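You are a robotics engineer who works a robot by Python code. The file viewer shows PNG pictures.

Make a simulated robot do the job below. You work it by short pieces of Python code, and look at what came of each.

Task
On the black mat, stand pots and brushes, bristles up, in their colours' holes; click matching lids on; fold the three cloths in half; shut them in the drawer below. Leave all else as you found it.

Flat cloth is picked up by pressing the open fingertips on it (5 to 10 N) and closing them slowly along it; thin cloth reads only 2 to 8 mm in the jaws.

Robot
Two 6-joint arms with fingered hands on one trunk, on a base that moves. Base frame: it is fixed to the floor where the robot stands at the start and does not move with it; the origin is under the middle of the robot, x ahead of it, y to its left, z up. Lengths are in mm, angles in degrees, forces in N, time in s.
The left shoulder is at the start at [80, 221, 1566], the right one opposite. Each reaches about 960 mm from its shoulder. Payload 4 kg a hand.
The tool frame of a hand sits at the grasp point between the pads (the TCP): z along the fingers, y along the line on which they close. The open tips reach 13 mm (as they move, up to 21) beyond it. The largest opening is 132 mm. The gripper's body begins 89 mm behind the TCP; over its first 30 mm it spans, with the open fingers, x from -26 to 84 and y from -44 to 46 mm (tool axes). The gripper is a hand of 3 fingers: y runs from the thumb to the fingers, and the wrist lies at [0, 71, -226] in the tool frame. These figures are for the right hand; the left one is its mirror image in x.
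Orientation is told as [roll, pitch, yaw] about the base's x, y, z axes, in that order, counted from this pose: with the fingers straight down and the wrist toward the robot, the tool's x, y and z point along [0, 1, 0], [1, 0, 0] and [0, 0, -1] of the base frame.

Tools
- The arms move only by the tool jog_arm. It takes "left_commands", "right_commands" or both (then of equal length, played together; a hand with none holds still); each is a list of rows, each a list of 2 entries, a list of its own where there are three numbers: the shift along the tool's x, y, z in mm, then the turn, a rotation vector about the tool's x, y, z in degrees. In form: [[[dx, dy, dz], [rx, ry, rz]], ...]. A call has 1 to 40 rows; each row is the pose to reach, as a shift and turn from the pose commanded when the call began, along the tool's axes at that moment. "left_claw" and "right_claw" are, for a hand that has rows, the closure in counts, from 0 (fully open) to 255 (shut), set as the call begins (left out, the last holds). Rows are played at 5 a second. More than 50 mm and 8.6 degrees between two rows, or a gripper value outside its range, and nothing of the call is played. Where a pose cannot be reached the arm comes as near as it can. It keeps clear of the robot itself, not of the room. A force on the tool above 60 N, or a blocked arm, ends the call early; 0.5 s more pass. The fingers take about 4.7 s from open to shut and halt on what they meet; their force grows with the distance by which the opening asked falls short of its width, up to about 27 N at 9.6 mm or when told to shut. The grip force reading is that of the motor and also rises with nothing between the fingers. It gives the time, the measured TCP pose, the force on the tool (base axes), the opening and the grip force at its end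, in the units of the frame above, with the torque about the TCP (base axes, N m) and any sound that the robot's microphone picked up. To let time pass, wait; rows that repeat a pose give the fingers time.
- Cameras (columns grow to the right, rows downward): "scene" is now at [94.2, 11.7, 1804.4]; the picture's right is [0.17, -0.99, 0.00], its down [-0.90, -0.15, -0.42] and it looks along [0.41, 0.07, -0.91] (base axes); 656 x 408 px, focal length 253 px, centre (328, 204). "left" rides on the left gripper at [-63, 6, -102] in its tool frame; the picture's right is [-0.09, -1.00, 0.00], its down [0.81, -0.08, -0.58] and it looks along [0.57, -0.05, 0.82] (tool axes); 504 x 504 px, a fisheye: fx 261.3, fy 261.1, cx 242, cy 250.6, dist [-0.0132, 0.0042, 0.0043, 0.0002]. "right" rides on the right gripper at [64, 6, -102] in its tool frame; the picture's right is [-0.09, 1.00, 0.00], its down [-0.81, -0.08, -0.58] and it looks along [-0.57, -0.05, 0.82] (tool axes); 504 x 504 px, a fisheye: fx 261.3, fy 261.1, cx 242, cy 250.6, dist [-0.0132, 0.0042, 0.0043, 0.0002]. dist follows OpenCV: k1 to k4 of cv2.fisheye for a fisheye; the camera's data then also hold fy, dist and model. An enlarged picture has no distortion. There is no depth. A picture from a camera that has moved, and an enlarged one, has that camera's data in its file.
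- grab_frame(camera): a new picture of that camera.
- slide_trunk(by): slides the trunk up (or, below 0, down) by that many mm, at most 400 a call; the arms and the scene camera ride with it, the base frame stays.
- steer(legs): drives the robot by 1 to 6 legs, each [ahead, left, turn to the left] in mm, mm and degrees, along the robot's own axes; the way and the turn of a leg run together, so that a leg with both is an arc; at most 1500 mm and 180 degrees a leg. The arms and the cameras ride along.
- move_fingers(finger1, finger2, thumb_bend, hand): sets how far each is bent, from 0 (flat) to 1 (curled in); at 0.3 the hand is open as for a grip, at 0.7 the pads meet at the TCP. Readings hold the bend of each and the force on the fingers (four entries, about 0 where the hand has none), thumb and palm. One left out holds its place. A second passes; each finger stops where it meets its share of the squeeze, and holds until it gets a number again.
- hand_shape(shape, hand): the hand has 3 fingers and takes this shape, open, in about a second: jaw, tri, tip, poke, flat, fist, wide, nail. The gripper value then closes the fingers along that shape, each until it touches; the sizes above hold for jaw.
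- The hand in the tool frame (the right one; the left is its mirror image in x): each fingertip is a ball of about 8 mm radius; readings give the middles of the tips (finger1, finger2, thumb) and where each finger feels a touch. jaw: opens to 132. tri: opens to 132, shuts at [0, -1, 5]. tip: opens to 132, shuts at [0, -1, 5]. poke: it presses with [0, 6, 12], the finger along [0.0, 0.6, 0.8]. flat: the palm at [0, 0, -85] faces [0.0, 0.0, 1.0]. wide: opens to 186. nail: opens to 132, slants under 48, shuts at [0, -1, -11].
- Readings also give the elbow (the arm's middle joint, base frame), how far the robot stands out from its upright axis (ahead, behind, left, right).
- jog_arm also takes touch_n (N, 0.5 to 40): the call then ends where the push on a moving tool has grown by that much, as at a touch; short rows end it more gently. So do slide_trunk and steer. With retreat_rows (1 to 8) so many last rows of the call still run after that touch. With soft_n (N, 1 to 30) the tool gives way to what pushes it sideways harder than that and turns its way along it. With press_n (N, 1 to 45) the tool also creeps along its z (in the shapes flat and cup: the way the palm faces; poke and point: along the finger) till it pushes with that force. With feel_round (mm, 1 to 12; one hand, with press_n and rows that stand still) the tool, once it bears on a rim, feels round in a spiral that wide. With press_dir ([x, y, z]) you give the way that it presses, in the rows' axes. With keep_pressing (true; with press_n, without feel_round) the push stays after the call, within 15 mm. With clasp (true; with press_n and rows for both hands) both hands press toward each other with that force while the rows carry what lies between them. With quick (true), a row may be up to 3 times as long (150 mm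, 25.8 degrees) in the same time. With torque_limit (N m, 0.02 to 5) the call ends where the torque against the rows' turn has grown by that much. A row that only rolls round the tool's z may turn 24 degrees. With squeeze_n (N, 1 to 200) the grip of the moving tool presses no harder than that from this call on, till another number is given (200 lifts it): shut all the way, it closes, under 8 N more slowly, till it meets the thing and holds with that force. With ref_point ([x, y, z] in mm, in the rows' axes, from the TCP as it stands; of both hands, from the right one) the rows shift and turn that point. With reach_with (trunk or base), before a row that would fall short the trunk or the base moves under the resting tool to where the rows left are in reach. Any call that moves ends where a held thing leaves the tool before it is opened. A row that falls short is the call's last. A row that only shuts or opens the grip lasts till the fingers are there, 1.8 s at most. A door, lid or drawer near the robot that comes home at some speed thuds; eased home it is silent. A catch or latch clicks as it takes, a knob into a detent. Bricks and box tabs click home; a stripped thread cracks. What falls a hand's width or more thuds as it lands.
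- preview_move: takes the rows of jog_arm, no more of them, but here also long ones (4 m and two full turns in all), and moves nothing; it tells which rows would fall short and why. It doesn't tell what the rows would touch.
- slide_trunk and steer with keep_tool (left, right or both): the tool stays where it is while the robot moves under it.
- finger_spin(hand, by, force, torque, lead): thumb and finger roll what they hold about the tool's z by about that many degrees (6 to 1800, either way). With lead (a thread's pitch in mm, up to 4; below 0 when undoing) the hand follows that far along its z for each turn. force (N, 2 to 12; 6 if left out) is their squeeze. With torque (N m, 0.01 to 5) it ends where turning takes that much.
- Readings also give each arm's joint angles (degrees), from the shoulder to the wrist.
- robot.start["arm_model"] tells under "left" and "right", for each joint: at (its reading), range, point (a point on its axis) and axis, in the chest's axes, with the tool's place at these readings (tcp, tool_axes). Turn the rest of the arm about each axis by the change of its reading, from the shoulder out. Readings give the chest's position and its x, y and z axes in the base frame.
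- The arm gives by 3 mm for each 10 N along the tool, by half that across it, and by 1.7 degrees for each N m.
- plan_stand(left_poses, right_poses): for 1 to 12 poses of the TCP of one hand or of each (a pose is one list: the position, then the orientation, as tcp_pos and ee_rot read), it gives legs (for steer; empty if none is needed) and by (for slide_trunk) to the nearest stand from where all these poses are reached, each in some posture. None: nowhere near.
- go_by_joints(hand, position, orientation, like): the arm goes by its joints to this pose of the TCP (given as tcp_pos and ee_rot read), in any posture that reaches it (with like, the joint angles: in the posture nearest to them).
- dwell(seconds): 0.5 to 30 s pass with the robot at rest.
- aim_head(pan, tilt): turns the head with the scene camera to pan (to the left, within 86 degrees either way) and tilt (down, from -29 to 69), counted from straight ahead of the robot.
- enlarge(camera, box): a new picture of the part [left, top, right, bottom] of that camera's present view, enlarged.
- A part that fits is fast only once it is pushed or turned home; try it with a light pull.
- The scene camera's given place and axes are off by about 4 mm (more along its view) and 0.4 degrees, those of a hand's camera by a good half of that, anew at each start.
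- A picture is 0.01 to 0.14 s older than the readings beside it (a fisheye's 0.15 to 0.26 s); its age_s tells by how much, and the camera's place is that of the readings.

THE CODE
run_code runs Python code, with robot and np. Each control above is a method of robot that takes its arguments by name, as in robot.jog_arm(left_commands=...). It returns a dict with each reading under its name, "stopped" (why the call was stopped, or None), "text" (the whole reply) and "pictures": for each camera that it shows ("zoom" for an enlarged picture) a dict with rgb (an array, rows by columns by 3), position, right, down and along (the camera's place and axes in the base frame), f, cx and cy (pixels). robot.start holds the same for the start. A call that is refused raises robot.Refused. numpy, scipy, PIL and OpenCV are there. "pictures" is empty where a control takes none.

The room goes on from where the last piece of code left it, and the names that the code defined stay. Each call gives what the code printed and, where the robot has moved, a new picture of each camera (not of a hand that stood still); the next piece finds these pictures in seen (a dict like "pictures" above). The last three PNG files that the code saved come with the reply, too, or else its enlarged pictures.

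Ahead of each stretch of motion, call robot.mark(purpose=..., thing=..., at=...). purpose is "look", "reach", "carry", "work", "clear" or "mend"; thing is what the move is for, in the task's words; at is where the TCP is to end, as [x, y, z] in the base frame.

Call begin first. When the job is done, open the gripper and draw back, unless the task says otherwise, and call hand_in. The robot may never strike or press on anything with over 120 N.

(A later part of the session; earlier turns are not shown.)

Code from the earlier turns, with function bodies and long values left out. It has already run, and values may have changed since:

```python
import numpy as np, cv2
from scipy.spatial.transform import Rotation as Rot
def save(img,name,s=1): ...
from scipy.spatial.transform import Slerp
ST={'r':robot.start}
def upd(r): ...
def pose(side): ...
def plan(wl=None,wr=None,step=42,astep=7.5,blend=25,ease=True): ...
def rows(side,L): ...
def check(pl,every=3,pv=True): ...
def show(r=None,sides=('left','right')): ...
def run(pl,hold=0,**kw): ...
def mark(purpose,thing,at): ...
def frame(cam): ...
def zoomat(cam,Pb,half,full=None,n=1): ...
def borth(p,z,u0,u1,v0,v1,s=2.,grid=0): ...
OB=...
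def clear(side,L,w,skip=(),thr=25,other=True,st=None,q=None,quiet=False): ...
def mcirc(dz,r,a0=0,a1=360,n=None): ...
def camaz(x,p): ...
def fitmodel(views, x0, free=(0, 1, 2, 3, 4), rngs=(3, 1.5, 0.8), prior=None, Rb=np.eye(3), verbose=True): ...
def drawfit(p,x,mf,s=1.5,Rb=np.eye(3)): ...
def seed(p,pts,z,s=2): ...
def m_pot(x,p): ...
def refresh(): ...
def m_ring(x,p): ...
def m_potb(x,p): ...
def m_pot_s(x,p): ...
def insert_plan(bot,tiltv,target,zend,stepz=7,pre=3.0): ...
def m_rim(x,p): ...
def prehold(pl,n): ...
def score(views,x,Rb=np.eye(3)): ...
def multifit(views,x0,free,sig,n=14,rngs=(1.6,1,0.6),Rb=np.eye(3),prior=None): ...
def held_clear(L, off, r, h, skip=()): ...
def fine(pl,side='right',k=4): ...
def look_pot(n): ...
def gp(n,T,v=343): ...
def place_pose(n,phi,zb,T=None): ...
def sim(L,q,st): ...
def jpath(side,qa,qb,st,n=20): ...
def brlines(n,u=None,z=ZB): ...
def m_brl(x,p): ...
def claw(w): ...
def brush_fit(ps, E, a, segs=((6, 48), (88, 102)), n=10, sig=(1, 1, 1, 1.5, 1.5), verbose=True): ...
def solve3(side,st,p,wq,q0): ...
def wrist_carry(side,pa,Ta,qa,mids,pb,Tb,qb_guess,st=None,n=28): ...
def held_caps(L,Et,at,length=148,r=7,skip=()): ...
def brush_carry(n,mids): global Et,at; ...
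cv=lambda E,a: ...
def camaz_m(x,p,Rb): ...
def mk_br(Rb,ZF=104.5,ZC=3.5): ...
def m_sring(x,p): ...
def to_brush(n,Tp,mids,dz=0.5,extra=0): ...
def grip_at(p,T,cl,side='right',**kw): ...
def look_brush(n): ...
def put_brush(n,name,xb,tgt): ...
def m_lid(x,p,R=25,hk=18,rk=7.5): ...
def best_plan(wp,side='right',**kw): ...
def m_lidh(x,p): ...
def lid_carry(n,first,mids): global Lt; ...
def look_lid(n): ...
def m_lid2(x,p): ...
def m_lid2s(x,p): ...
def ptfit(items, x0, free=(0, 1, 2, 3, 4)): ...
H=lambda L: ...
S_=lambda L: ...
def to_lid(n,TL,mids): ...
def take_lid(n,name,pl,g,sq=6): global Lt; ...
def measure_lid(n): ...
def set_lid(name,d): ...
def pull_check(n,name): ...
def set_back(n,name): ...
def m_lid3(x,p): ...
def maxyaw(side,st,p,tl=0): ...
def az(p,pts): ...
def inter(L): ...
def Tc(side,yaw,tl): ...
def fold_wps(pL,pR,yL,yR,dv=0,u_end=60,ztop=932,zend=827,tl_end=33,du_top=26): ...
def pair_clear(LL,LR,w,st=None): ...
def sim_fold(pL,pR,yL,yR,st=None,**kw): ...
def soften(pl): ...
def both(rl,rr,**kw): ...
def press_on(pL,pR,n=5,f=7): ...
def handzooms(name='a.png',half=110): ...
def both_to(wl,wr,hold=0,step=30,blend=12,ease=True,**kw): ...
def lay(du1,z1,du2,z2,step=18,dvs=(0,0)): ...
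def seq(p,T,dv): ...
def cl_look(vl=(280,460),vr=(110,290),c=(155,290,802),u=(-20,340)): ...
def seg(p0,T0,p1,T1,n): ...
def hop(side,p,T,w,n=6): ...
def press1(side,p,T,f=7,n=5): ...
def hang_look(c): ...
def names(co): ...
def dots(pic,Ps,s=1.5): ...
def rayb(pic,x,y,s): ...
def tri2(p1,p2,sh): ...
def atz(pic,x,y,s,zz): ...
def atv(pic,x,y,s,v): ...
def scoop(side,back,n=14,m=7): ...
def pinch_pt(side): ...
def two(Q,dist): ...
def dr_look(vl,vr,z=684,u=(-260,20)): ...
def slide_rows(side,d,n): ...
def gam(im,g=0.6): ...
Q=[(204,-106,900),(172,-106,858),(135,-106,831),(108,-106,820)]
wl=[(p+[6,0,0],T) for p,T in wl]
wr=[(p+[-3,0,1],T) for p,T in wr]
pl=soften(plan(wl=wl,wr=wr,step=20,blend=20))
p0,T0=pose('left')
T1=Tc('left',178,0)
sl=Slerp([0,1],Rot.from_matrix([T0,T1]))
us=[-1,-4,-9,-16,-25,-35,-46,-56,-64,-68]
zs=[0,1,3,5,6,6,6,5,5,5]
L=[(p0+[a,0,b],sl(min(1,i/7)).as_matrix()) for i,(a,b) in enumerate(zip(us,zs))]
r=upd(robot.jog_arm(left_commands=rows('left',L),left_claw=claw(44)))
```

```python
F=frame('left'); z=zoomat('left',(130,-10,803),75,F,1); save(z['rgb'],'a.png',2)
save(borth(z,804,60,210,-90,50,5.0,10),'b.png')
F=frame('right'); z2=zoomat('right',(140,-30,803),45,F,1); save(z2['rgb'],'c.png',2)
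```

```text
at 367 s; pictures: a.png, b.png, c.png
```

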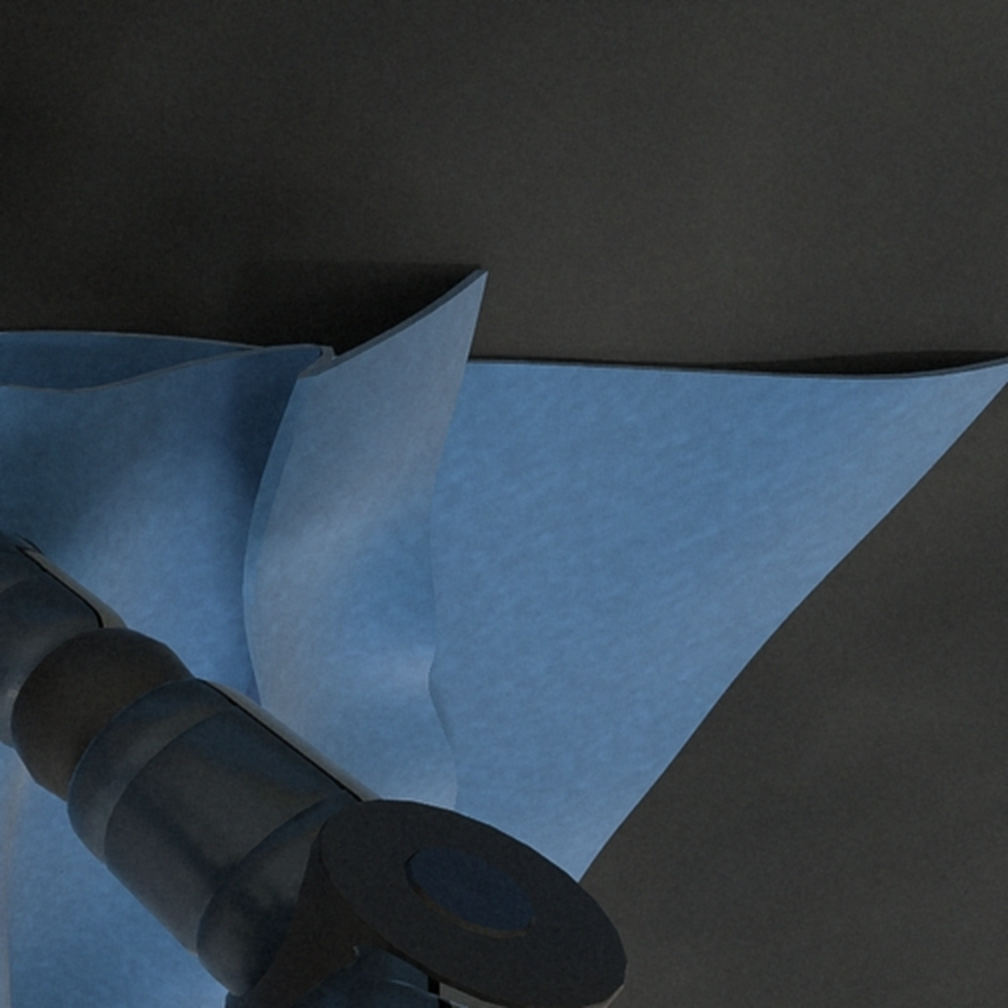

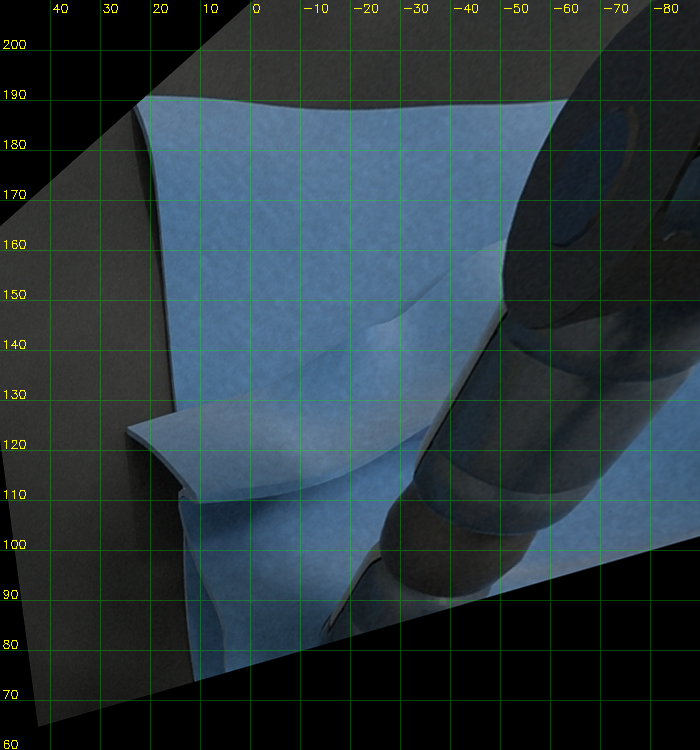

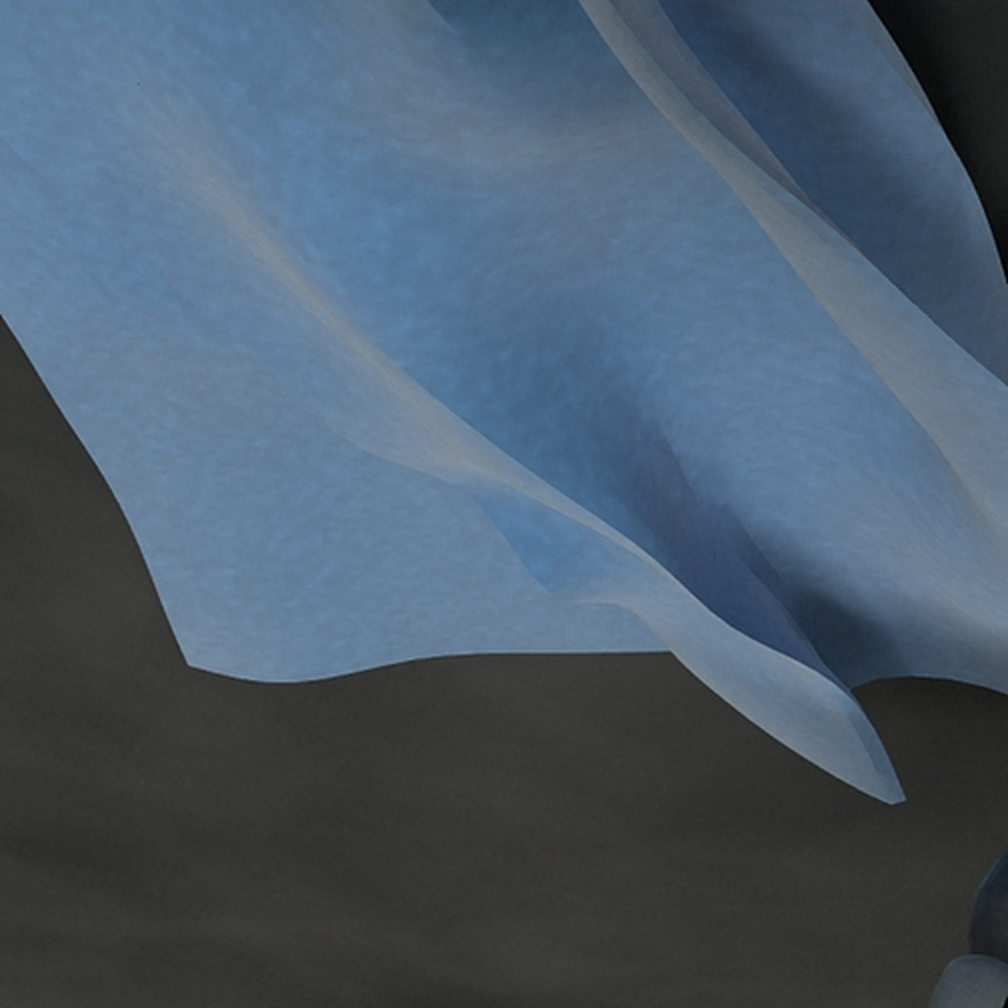

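```python
def tri2(a,b):
    (o1,d1),(o2,d2)=a,b
    t=np.linalg.lstsq(np.c_[d1,-d2],o2-o1,rcond=None)[0]; P1=o1+t[0]*d1; P2=o2+t[1]*d2
    return ((P1+P2)/2).round(1), np.linalg.norm(P1-P2).round(1)
print('tip',tri2(rayb(z,487,270,2),rayb(z2,900,800,2)))
print('crest at side',tri2(rayb(z,303,378,2),rayb(z2,850,690,2)))
print('kink',tri2(rayb(z,430,675,2),rayb(z2,475,485,2)))
print('edge2',tri2(rayb(z,432,500,2),rayb(z2,550,595,2)))
print('edge3',tri2(rayb(z,458,780,2),rayb(z2,380,455,2)))
```

```text
tip (array([108.1,  27. , 817. ]), np.float64(11.2))
crest at side (array([107.7,  11.7, 808.2]), np.float64(0.8))
kink (array([144.9, -27. , 805.3]), np.float64(0.4))
edge2 (array([137.9,  -3.3, 803.4]), np.float64(7.7))
edge3 (array([152.6, -40.6, 809.9]), np.float64(1.6))
at 367 s; pictures: none, as the robot has not moved
```

```python
p0,T0=pose('left'); T1=Tc('left',178,-11)
th=np.array(ST['r']['left_fingertips'][2]); print(th,p0+T0@th)
tg=np.array([123,-6,821.])-T1@th
mark('mend','blue cloth',tg)
pl=soften(plan(wl=[(p0+[8,1,16],T0),(tg+[-12,0,17],T1),(tg+[0,0,10],T1),(tg,T1)],step=22,blend=10))
print(len(pl['left']))
clear('left',pl['left'],44,skip=('mat',)); check(pl,2,False)
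r=run(pl)
r=press1('left',tg,T1,f=3,n=4)
p,T=pose('left'); print([ (p+T@np.array(f)).round(1) for f in r['left_fingertips']])
cl_look(vl=(-90,90),vr=(-290,-110),c=(140,-100,802),u=(0,240))
```

```text
[ -0.1 -30.8   3.5] [ 74.3 -13.5 820.6]
6
 left n=6 ikerr=0.0 qmin=[ -30.    2.   85.  -21.  -76. -154.] qmax=[ -24.   14.   99.  -13.  -68. -146.] dq=6 {}
left 6 rows
  0 p=[ 47.9 -14.1 833. ] e= 0.0 dq=   1 q=[ -29.9    2.3   99.1  -20.8  -67.7 -146.3] el=[-319.4  153.  1028. ] wr=[ -21.1  -15.7 1059.1]
  2 p=[ 78.4  -7.9 846.2] e= 0.0 dq=   6 q=[ -25.    11.6   91.2  -13.6  -75.8 -153.3] el=[-263.7  132.4 1041.4] wr=[  47.   -10.3 1080.5]
  4 p=[ 93.2  -7.2 832.6] e= 0.0 dq=   1 q=[ -24.    14.2   85.5  -12.8  -73.7 -153.8] el=[-248.   127.8 1046.9] wr=[  66.9   -9.6 1067.5]
  5 p=[ 93.5  -7.2 830.3] e= 0.0 dq=   0 q=[ -24.    14.2   85.1  -12.8  -73.3 -153.7] el=[-247.9  127.8 1047. ] wr=[  67.1   -9.6 1065.2]
t 368.3 stopped None stand [-441.2  -41.4    0.4 1400.6]
 left: p=[ 93.2  -6.6 829.8] rpy=[  -0.6  -10.8 -178. ] F=[ 0.8 -0.7  0.2] M=[0.11 0.14 0.02] w=43.9 gf=0.0 ff=[0.0, 0.0, 0.1, 0.0, 0.0, 0.0] q=[ -24.2   13.7   86.   -13.3  -73.5 -153.6]
  | left joints allow a turn about the tool's z of: [10.0, -90.0]
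  | stops so far: 1
t 369.8 stopped None stand [-441.3  -41.4    0.4 1400.6]
 left: p=[ 92.9  -7.3 826.1] rpy=[   0.   -11.2 -178.1] F=[ 0.6 -0.4  0.5] M=[0.07 0.1  0.03] w=43.9 gf=0.1 ff=[0.0, 0.1, 0.1, 0.0, 0.1, 0.0] q=[ -23.9   13.8   85.3  -12.6  -73.  -153.6]
  | left joints allow a turn about the tool's z of: [10.0, -90.0]
  | stops so far: 1
[[-12.5, 29.6, 4.6], [11.4, 29.9, 5.5], [-0.1, -30.8, 3.5]]
[array([ 62.6,   4.2, 827.3]), array([ 62.9, -19.7, 826.5]), array([122.4,  -6.2, 816.7])]
at 370 s; pictures: scene, left, a.png, h.png
```

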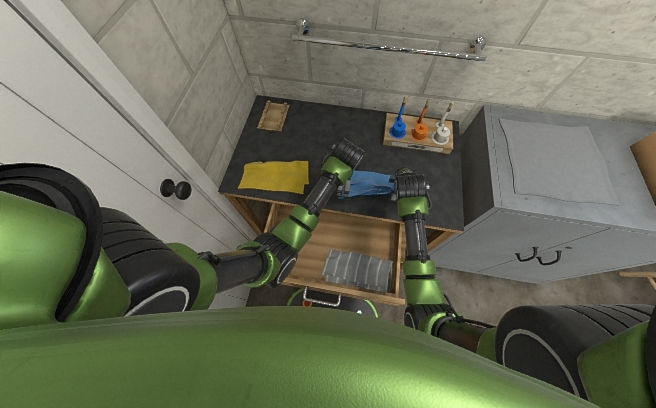

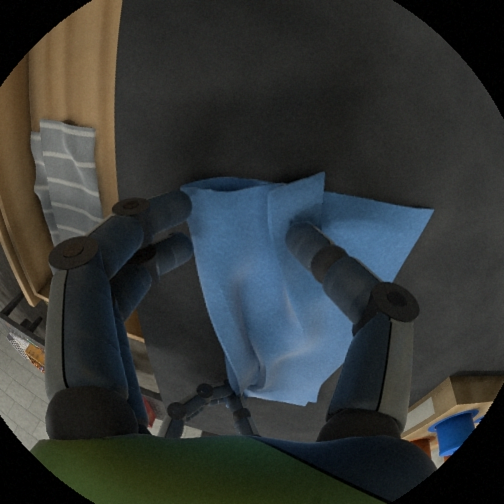

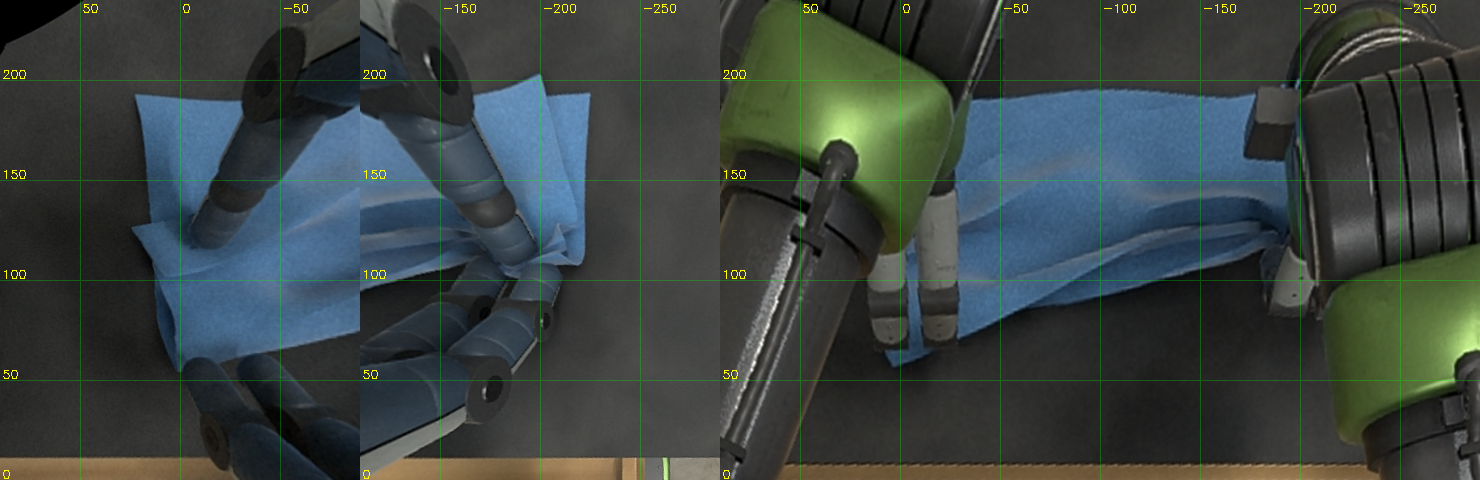

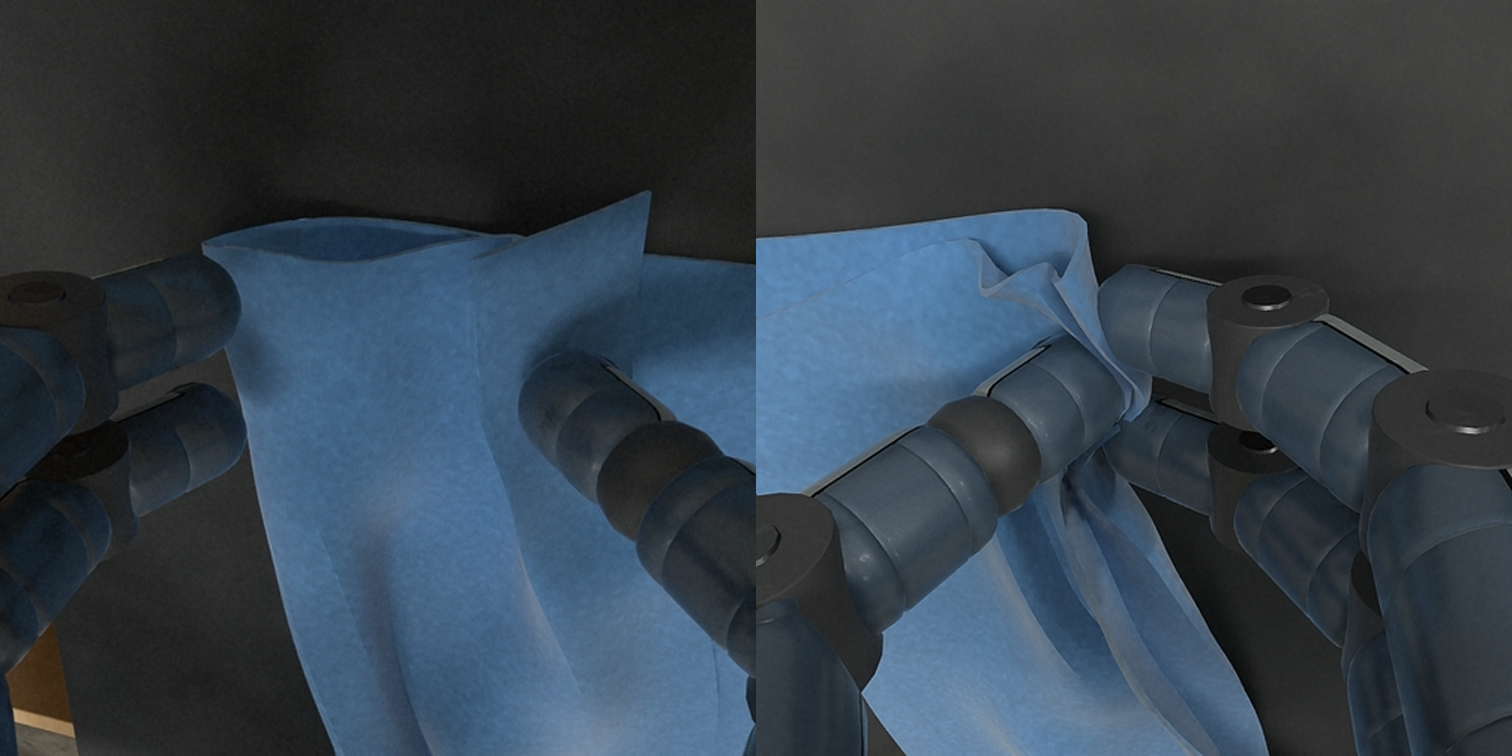

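```python
p0,T0=pose('left')
mark('mend','blue cloth',p0+[73,-2,-5])
L=[(p0+[0,0,-3],T0),(p0+[0,0,-4],T0),(p0+[0,0,-4],T0)]+[(p0+[73*t,-2*t,-4],T0) for t in [0.05,0.13,0.23,0.34,0.45,0.56,0.67,0.78,0.88,0.95,1.0]]
r=upd(robot.jog_arm(left_commands=rows('left',L),press_n=3)); show(r)
p,T=pose('left'); print([ (p+T@np.array(f)).round(1) for f in r['left_fingertips']])
cl_look(vl=(-90,90),vr=(-290,-110),c=(140,-100,802),u=(0,240))
```

```text
t 373.5 stopped None stand [-442.5  -41.5    0.4 1400.6]
 left: p=[164.3  -9.8 820.9] rpy=[   0.   -11.  -178.1] F=[-3.4 -0.2  6.5] M=[ 0.02 -0.04  0.03] w=45.9 gf=0.0 ff=[0.0, 0.0, 0.0, 0.0, 0.0, 0.0] q=[ -21.1   25.1   67.8  -11.8  -66.2 -155.1]
 right: p=[ 100.5 -197.5  821.1] rpy=[ -0.6   5.9 176. ] F=[ 0.6 -0.   1.3] M=[0.05 0.04 0.01] w=0.0 gf=26.9 ff=[0.1, 0.1, 0.1, 0.0, 0.0, 0.1] q=[ -10.2   -1.    99.7  -12.4  -54.1 -162.1]
  | left joints allow a turn about the tool's z of: [10.0, -80.0]
  | stops so far: 1
[array([134. ,   1.7, 822. ]), array([134.3, -22.2, 821.2]), array([196.2,  -8.8, 810.9])]
at 373 s; pictures: scene, left, a.png, h.png
```

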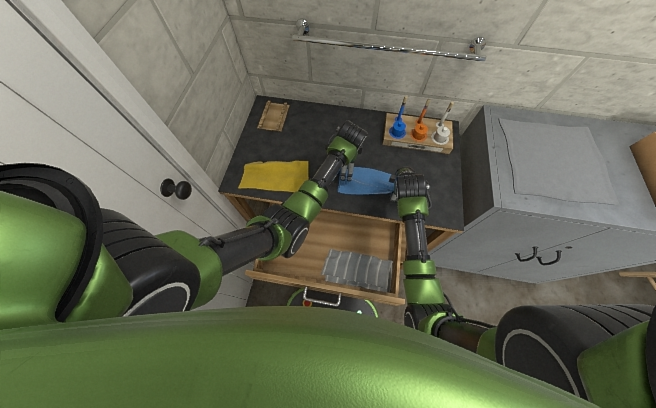

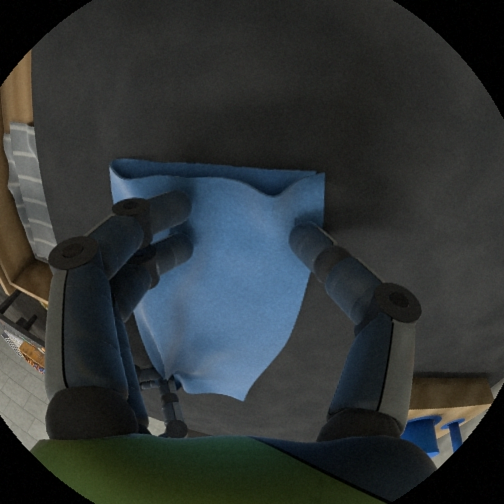

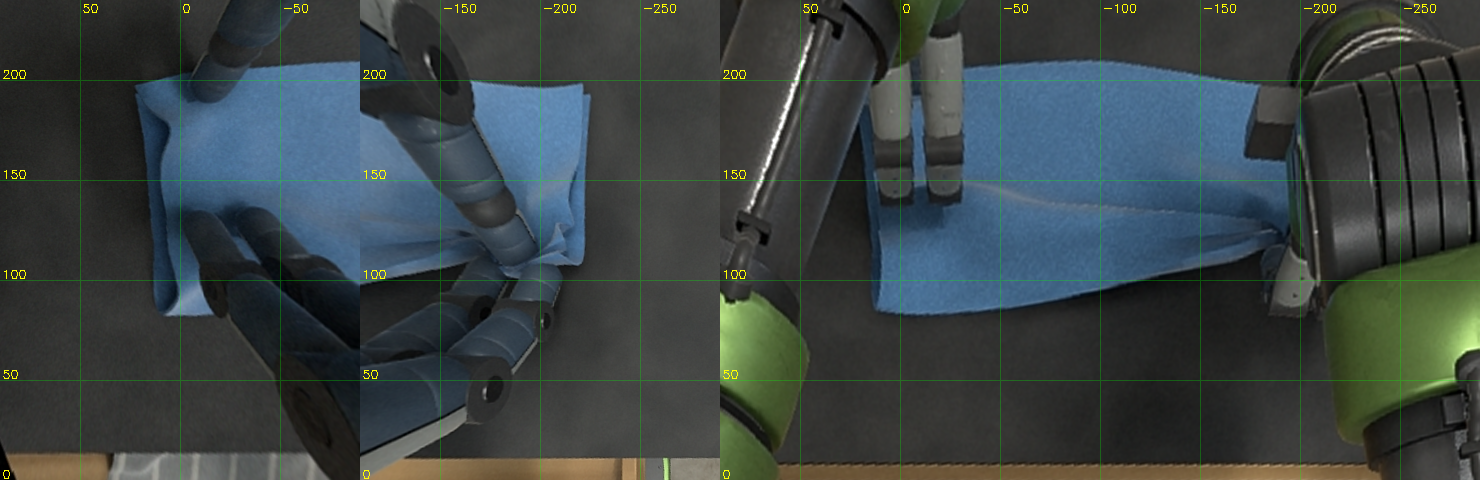

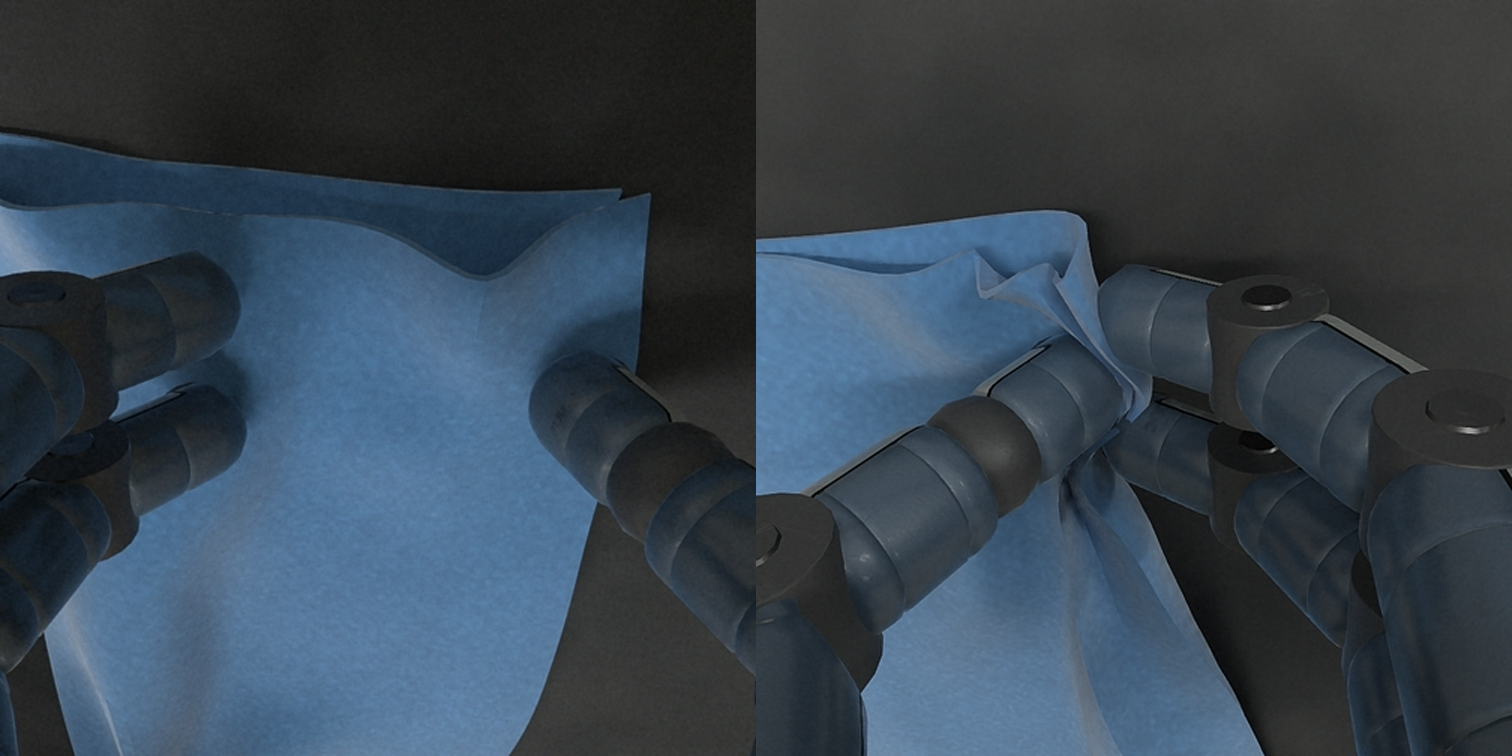

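```python
p0,T0=pose('left'); T1=Tc('left',178,2)
tg=np.array([95.5,-14,816.5])
mark('reach','blue cloth',tg)
pl=soften(plan(wl=[(p0+[-1,0,14],T0),(p0+[-25,-2,22],Tc('left',178,-7)),(tg+[2,0,26],T1),(tg,T1)],step=20,blend=9))
print(len(pl['left'])); clear('left',pl['left'],30,skip=('mat',))
r=run(pl,left_claw=claw(30))
p,T=pose('left'); print([ (p+T@np.array(f)).round(1) for f in r['left_fingertips']])
cl_look(vl=(-90,90),vr=(-290,-110),c=(140,-100,802),u=(0,240))
```

```text
8
 left n=8 ikerr=0.0 qmin=[ -27.    7.   69.  -22.  -69. -155.] qmax=[ -21.   25.   92.  -12.  -61. -147.] dq=7 {}
t 375.6 stopped None stand [-441.8  -41.4    0.4 1400.7]
 left: p=[ 96.5 -13.4 815. ] rpy=[  -0.1    2.1 -177.7] F=[ 0.5 -0.   1.7] M=[-0.03  0.14  0.01] w=29.4 gf=0.1 ff=[0.9, 0.6, 0.0, 0.0, 0.0, 0.0] q=[ -27.7    7.3   89.9  -22.4  -61.  -145.8]
  | left_touch: [[-11.2, 21.8, 15.2], [12.4, 22.9, 14.5], -]
  | left joints allow a turn about the tool's z of: [20.0, -100.0]
  | stops so far: 1
[array([ 73.3,  -2.3, 808.6]), array([ 73.9, -26.1, 808.7]), array([120.7, -12.3, 812.1])]
at 376 s; pictures: scene, left, a.png, h.png
```

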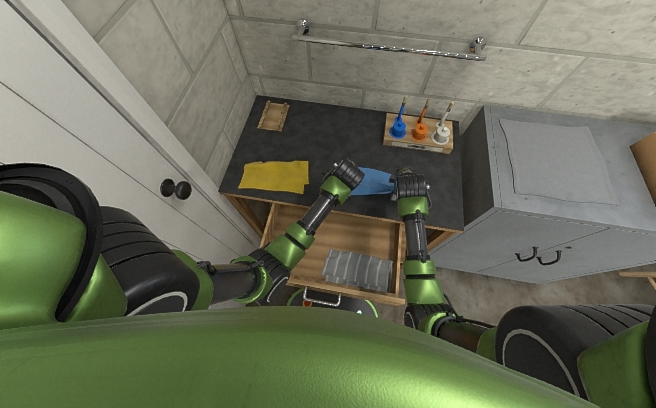

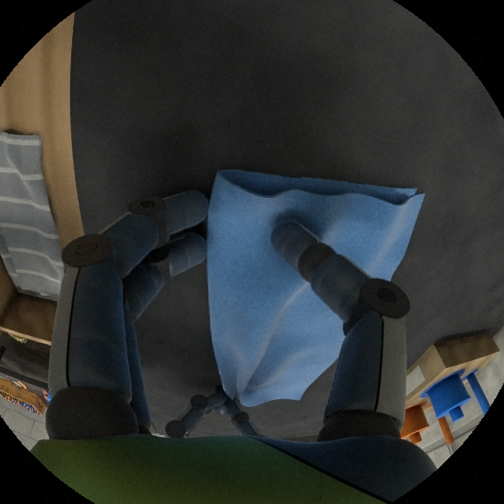

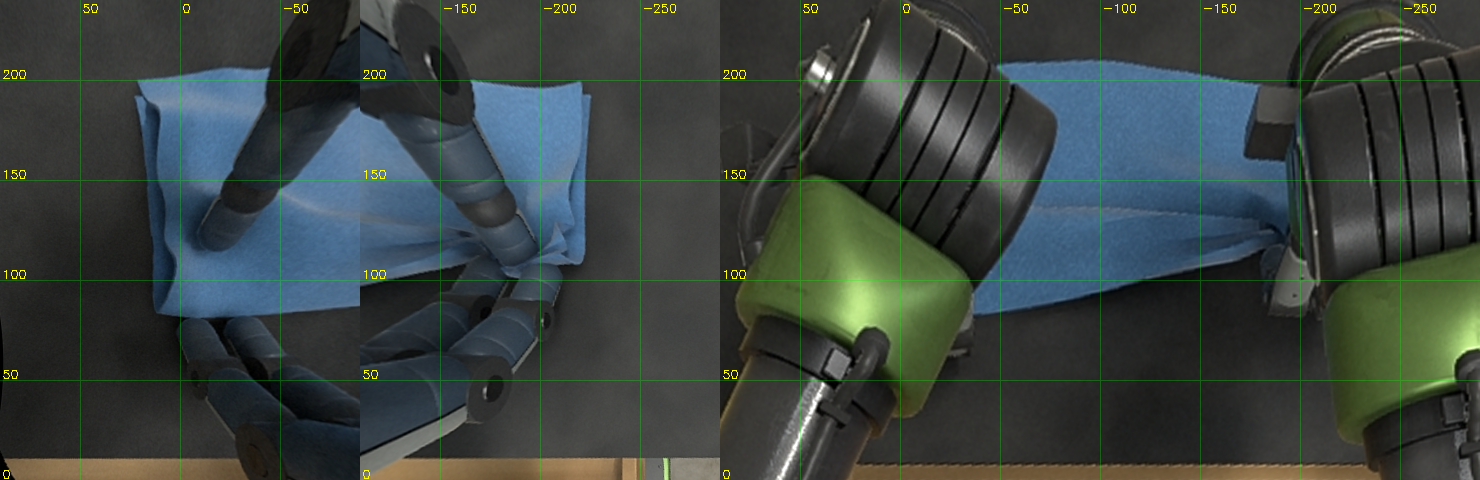

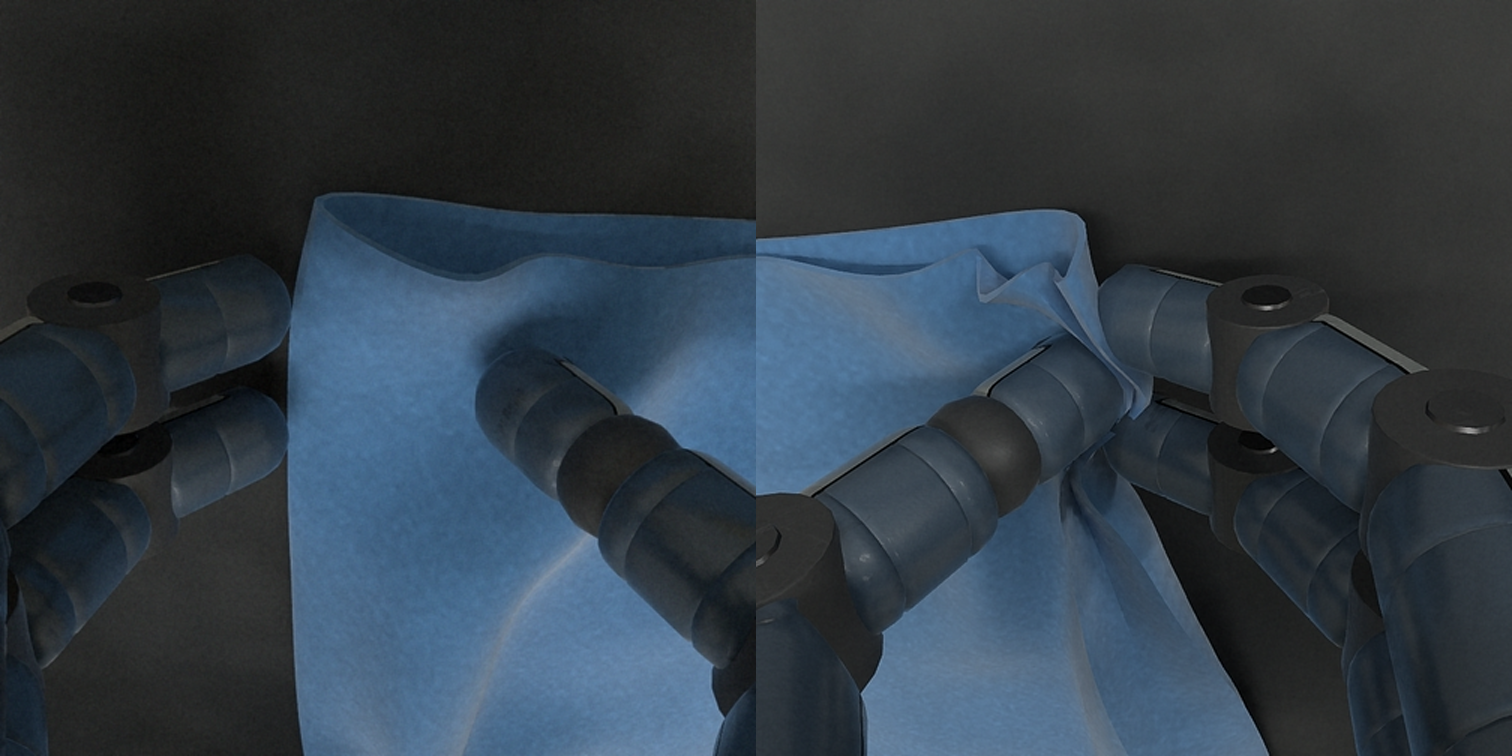

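```python
mark('reach','blue cloth',[99,-14,816])
r=upd(robot.jog_arm(left_commands=scoop('left',-3,n=11,m=6),left_claw=255,press_n=4)); show(r)
p,T=pose('left'); print([ (p+T@np.array(f)).round(1) for f in r['left_fingertips']])
cl_look(vl=(-90,90),vr=(-290,-110),c=(140,-100,802),u=(0,240))
```

```text
t 379.6 stopped None stand [-442.5  -41.5    0.4 1400.7]
 left: p=[ 99.  -13.8 815.3] rpy=[   0.     2.  -177.7] F=[-2.8 -0.9  3.8] M=[-0.1   0.03 -0.03] w=0.0 gf=27.3 ff=[0.0, 0.1, 0.0, 0.0, 0.0, 0.0] q=[ -27.4    7.7   89.4  -22.1  -60.8 -146.1]
 right: p=[ 100.7 -197.3  821.1] rpy=[ -0.6   5.9 176. ] F=[0.6 1.  1.2] M=[0.02 0.07 0.  ] w=0.0 gf=26.7 ff=[0.0, 0.1, 0.1, 0.0, 0.0, 0.0] q=[ -10.2   -1.    99.6  -12.3  -54.1 -162.1]
  | left joints allow a turn about the tool's z of: [20.0, -100.0]
  | stops so far: 1
[array([ 89.7,  -2.4, 809.4]), array([ 91.7, -25.7, 809.1]), array([105.2, -14. , 811.1])]
at 380 s; pictures: scene, left, a.png, h.png
```

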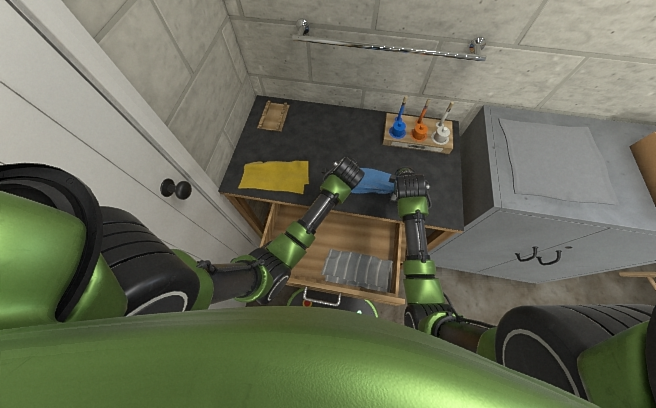

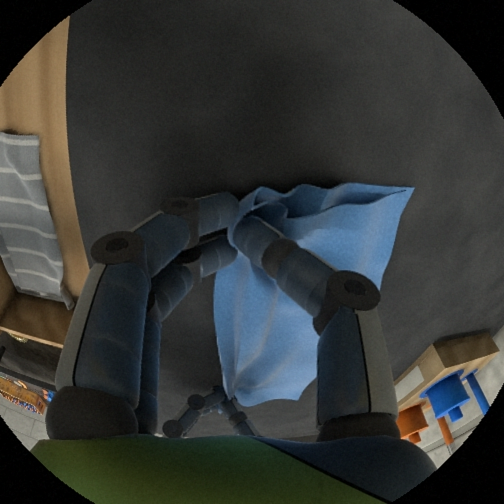

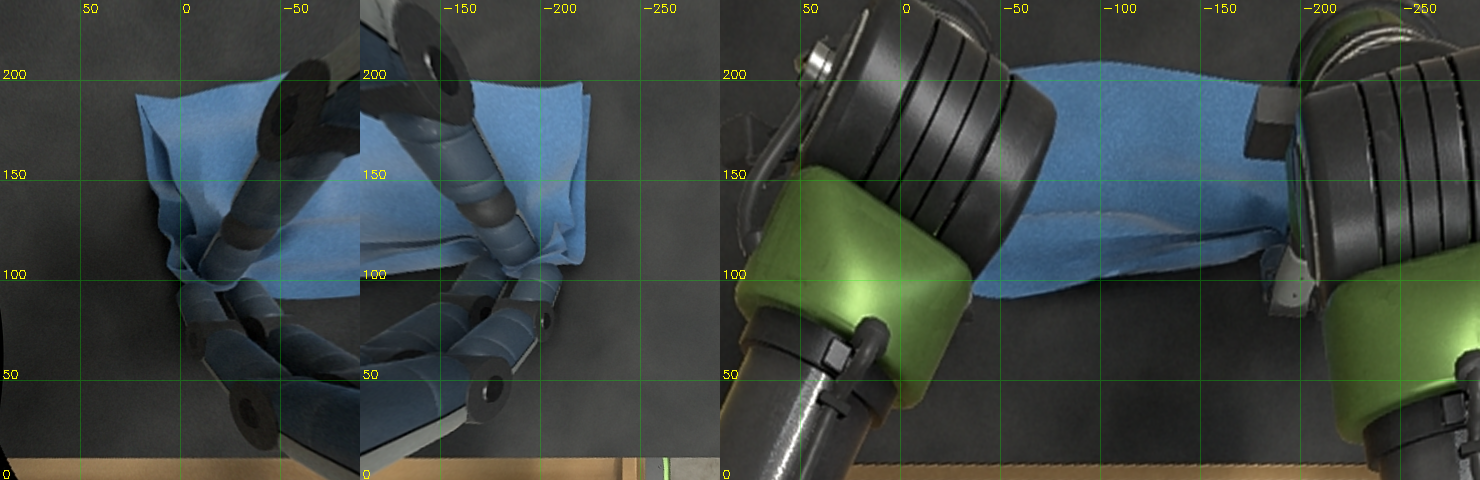

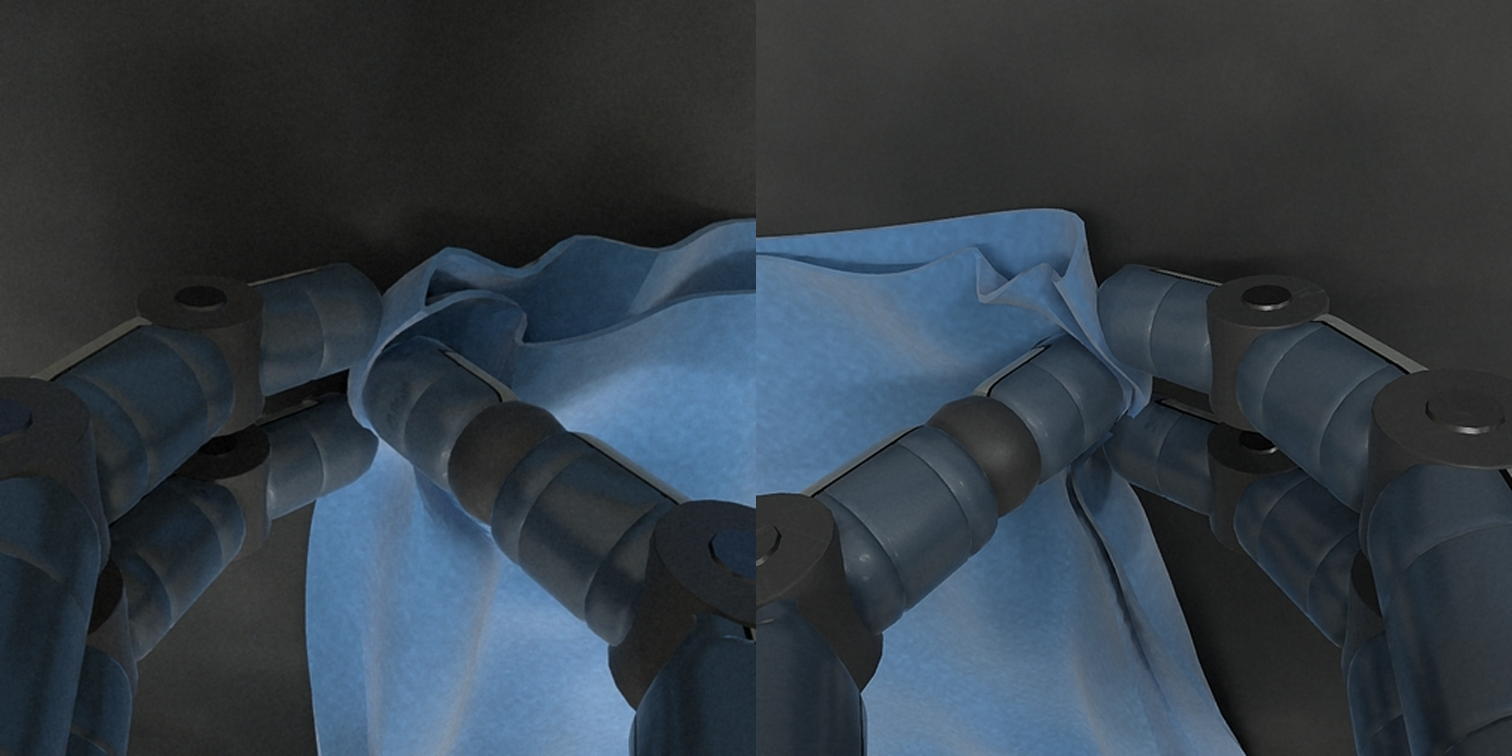

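```python
(pl_,yl),(pr_,yr)=pinch_pt('left'),pinch_pt('right'); print(pl_,yl,pr_,yr)
TL=Tc('left',178,10); TR=Tc('right',176,10)
vc=-104
Q=[(80,-105,826),(20,vc,828),(-22,vc,822),(-52,vc,790),(-68,vc,752),(-80,vc,720),(-90,vc,706)]
wl,wr=two(Q,183)
pl=soften(plan(wl=wl,wr=wr,step=22,blend=20))
print(len(pl['left']))
check(pl,2)
k=[i for i,a in enumerate(pl['left']) if a[0][0]<-10][0]
clear('left',pl['left'][k:],0,thr=30); clear('right',pl['right'][k:],0,thr=30); pair_clear(pl['left'],pl['right'],0)
clear('left',pl['left'][-1:],34,thr=30); clear('right',pl['right'][-1:],34,thr=30)
print(OB.keys() if isinstance(OB,dict) else OB)
```

```text
[ 97.9 -13.8 811.3] 1.2750000000000004 [ 104.9 -197.6  817.5] -3.8249999999999997
15
left 15 rows
  0 p=[ 90.6 -13.6 820.5] e= 0.0 dq=   3 q=[ -28.6    4.8   92.6  -25.   -58.4 -143.9] el=[-305.7  146.3 1030.7] wr=[  -2.6  -16.4 1037.8]
  2 p=[ 51.  -13.  827.2] e= 0.0 dq=   3 q=[ -32.6   -2.6  100.9  -30.3  -57.6 -138.8] el=[-348.8  167.9 1024.9] wr=[ -57.7  -15.4 1037.1]
  4 p=[ 10.4 -12.5 826.5] e= 0.0 dq=   3 q=[ -36.3   -7.8  106.   -32.7  -59.5 -135.1] el=[-377.   186.6 1024.5] wr=[ -98.4  -14.9 1036.4]
  6 p=[-27.6 -12.5 813.8] e= 0.0 dq=   3 q=[ -40.5  -12.4  108.1  -36.1  -59.8 -129.4] el=[-399.5  206.8 1026.7] wr=[-136.3  -14.9 1023.7]
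  8 p=[-53.2 -12.5 782.5] e= 0.0 dq=   4 q=[ -43.9  -15.   105.2  -40.   -57.5 -122.3] el=[-410.3  220.6 1029.1] wr=[-162.   -14.9  992.4]
 10 p=[-69.3 -12.5 745.2] e= 0.0 dq=   4 q=[ -46.2  -15.8   99.5  -44.   -54.2 -115. ] el=[-412.1  226.  1029.9] wr=[-178.1  -14.9  955.1]
 12 p=[-84.  -12.5 712.8] e= 0.0 dq=   3 q=[ -48.6  -16.    94.1  -47.9  -52.  -107.9] el=[-410.9  228.6 1030.1] wr=[-192.8  -14.9  922.7]
 14 p=[-88.7 -12.5 706.2] e= 0.0 dq=   1 q=[ -49.4  -16.1   93.   -48.8  -51.8 -106.1] el=[-410.8  229.9 1030.3] wr=[-197.5  -14.9  916.1]
right 15 rows
  0 p=[  89.5 -196.8  823. ] e= 0.0 dq=   2 q=[ -10.9   -3.4  101.7  -13.7  -52.4 -160.7] el=[-348.2 -259.6 1024.2] wr=[ -10.9 -192.3 1037. ]
  2 p=[  48.5 -195.8  826.3] e= 0.0 dq=   3 q=[ -12.9  -10.7  108.7  -16.6  -50.6 -157.5] el=[-394.8 -270.1 1025.2] wr=[ -60.1 -190.9 1036.2]
  4 p=[   7.4 -195.3  825.8] e= 0.0 dq=   3 q=[ -15.   -16.8  113.8  -18.7  -50.3 -154.5] el=[-432.9 -281.9 1030.7] wr=[-101.2 -190.4 1035.7]
  6 p=[ -31.4 -195.2  813.8] e= 0.0 dq=   3 q=[ -17.6  -22.6  116.1  -22.1  -47.9 -149.8] el=[-467.  -296.3 1039.7] wr=[-140.  -190.3 1023.8]
  8 p=[ -57.8 -195.2  782.5] e= 0.0 dq=   3 q=[ -19.8  -25.9  113.1  -26.7  -42.9 -143.3] el=[-485.4 -307.5 1046.7] wr=[-166.4 -190.3  992.5]
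 10 p=[ -74.1 -195.2  744.8] e= 0.0 dq=   4 q=[ -21.4  -27.   107.3  -32.2  -37.8 -135.8] el=[-490.  -313.4 1049.1] wr=[-182.7 -190.3  954.8]
 12 p=[ -89.  -195.2  712. ] e= 0.0 dq=   4 q=[ -23.2  -27.3  101.7  -38.4  -33.9 -127.6] el=[-490.4 -318.1 1049.9] wr=[-197.6 -190.3  922. ]
 14 p=[ -93.8 -195.2  705.3] e= 0.0 dq=   1 q=[ -23.8  -27.6  100.6  -40.2  -33.3 -125.3] el=[-491.  -320.1 1050.5] wr=[-202.4 -190.3  915.3]
every row is in reach
left fingertips at the last pose, as now bent (base frame): [[445.0, 181.0, 697.0], [452.0, 158.0, 697.0], [462.0, 173.0, 702.0]]
right fingertips at the last pose, as now bent (base frame): [[489.0, -20.0, 699.0], [486.0, 3.0, 700.0], [500.0, -7.0, 702.0]]
 left n=9 ikerr=0.0 qmin=[ -49.  -16.   93.  -49.  -60. -129.] qmax=[ -41.  -12.  108.  -36.  -52. -106.] dq=4 {'dfloor': (6.5, 'tip', 8), 'mat': (12.3, 'tip', 0)}
 right n=9 ikerr=0.0 qmin=[ -24.  -28.  101.  -40.  -48. -150.] qmax=[ -18.  -23.  116.  -22.  -33. -125.] dq=4 {'dfloor': (5.6, 'tip', 8), 'mat': (15.7, 'tip', 0), 'dwR': (20.2, 'fing', 6)}
 pair (np.float64(47.4), 'wrist', 'wrist', 7)
 left n=1 ikerr=0.0 qmin=[ -49.  -16.   93.  -49.  -52. -106.] qmax=[ -49.  -16.   93.  -49.  -52. -106.] dq=0 {'dfloor': (3.6, 'tip', 0)}
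 right n=1 ikerr=0.0 qmin=[ -24.  -28.  101.  -40.  -33. -125.] qmax=[ -24.  -28.  101.  -40.  -33. -125.] dq=0 {'dfloor': (2.6, 'tip', 0), 'dwR': (20.7, 'fing', 0)}
dict_keys(['wall', 'lwall', 'dframe', 'knob', 'rail', 'mat', 'cab', 'holder', 'rack', 'poto', 'potw', 'potb', 'bro', 'brw', 'brb', 'sup1', 'sup2', 'knobw', 'knobo', 'knobb', 'dfront', 'handle', 'dwF', 'dwL', 'dwR', 'dfloor'])
at 380 s; pictures: scene
```

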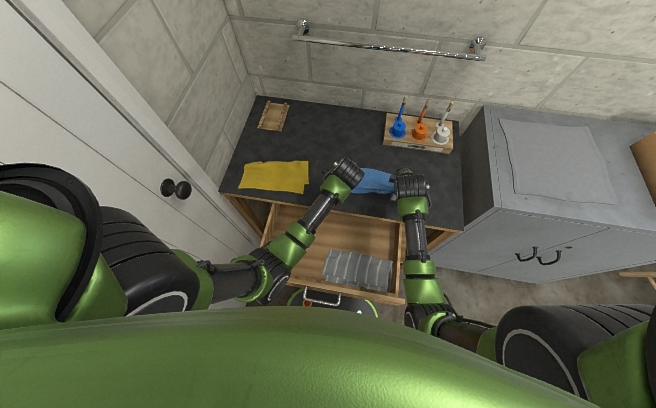

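```python
Q=[(80,-105,826),(20,vc,828),(-22,vc,823),(-50,vc,790),(-64,vc,752),(-74,vc,720),(-82,vc,709),(-94,vc,709)]
wl,wr=two(Q,183)
pl=soften(plan(wl=wl,wr=wr,step=20,blend=16))
k=[i for i,a in enumerate(pl['left']) if a[0][0]<-10][0]
clear('left',pl['left'][k:],0,thr=30); clear('right',pl['right'][k:],0,thr=30)
clear('left',pl['left'][k+3:],0,thr=40); clear('right',pl['right'][k+3:],0,thr=40)
mark('carry','blue cloth',wl[-1][0])
r=run(pl)
dr_look((-90,90),(-290,-110),z=688,u=(-200,80))
```

```text
left n=10 ikerr=0.0 qmin=[ -50.  -17.   93.  -49.  -60. -131.] qmax=[ -40.  -12.  108.  -35.  -52. -106.] dq=4 {'dfloor': (9.5, 'tip', 9), 'mat': (11.3, 'tip', 0)}
 right n=10 ikerr=0.0 qmin=[ -24.  -28.  101.  -40.  -49. -151.] qmax=[ -17.  -22.  116.  -21.  -34. -125.] dq=4 {'dfloor': (8.6, 'tip', 9), 'mat': (13.6, 'tip', 0), 'dwR': (20.2, 'fing', 6)}
 left n=7 ikerr=0.0 qmin=[ -50.  -17.   93.  -49.  -56. -121.] qmax=[ -44.  -15.  104.  -41.  -52. -106.] dq=4 {'dfloor': (9.5, 'tip', 6), 'mat': (14.7, 'fing', 1)}
 right n=7 ikerr=0.0 qmin=[ -24.  -28.  101.  -40.  -42. -142.] qmax=[ -20.  -26.  112.  -28.  -34. -125.] dq=4 {'dfloor': (8.6, 'tip', 6), 'mat': (18.8, 'fing', 1), 'dwR': (20.2, 'fing', 3)}
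t 384.1 stopped None stand [-443.5  -41.3    0.4 1400.6]
 left: p=[-92.4 -11.8 707.9] rpy=[   0.    10.1 -178.2] F=[ 0.5  0.3 -0.7] M=[-0.12  0.04 -0.05] w=0.0 gf=26.7 ff=[0.0, 0.0, 0.0, 0.1, 0.0, 0.1] q=[ -50.4  -16.6   93.8  -49.3  -52.8 -105.6]
 right: p=[ -97.8 -195.2  708.1] rpy=[ -0.9   9.8 176. ] F=[0.3 0.5 1.1] M=[0.04 0.05 0.02] w=0.0 gf=26.9 ff=[0.0, 0.0, 0.0, 0.1, 0.1, 0.0] q=[ -23.9  -28.4  101.8  -39.6  -33.3 -125.7]
  | left joints allow a turn about the tool's z of: [40.0, -310.0]
  | right joints allow a turn about the tool's z of: [320.0, -10.0]
  | stops so far: 1
at 384 s; pictures: scene, right, left, a.png, h.png
```

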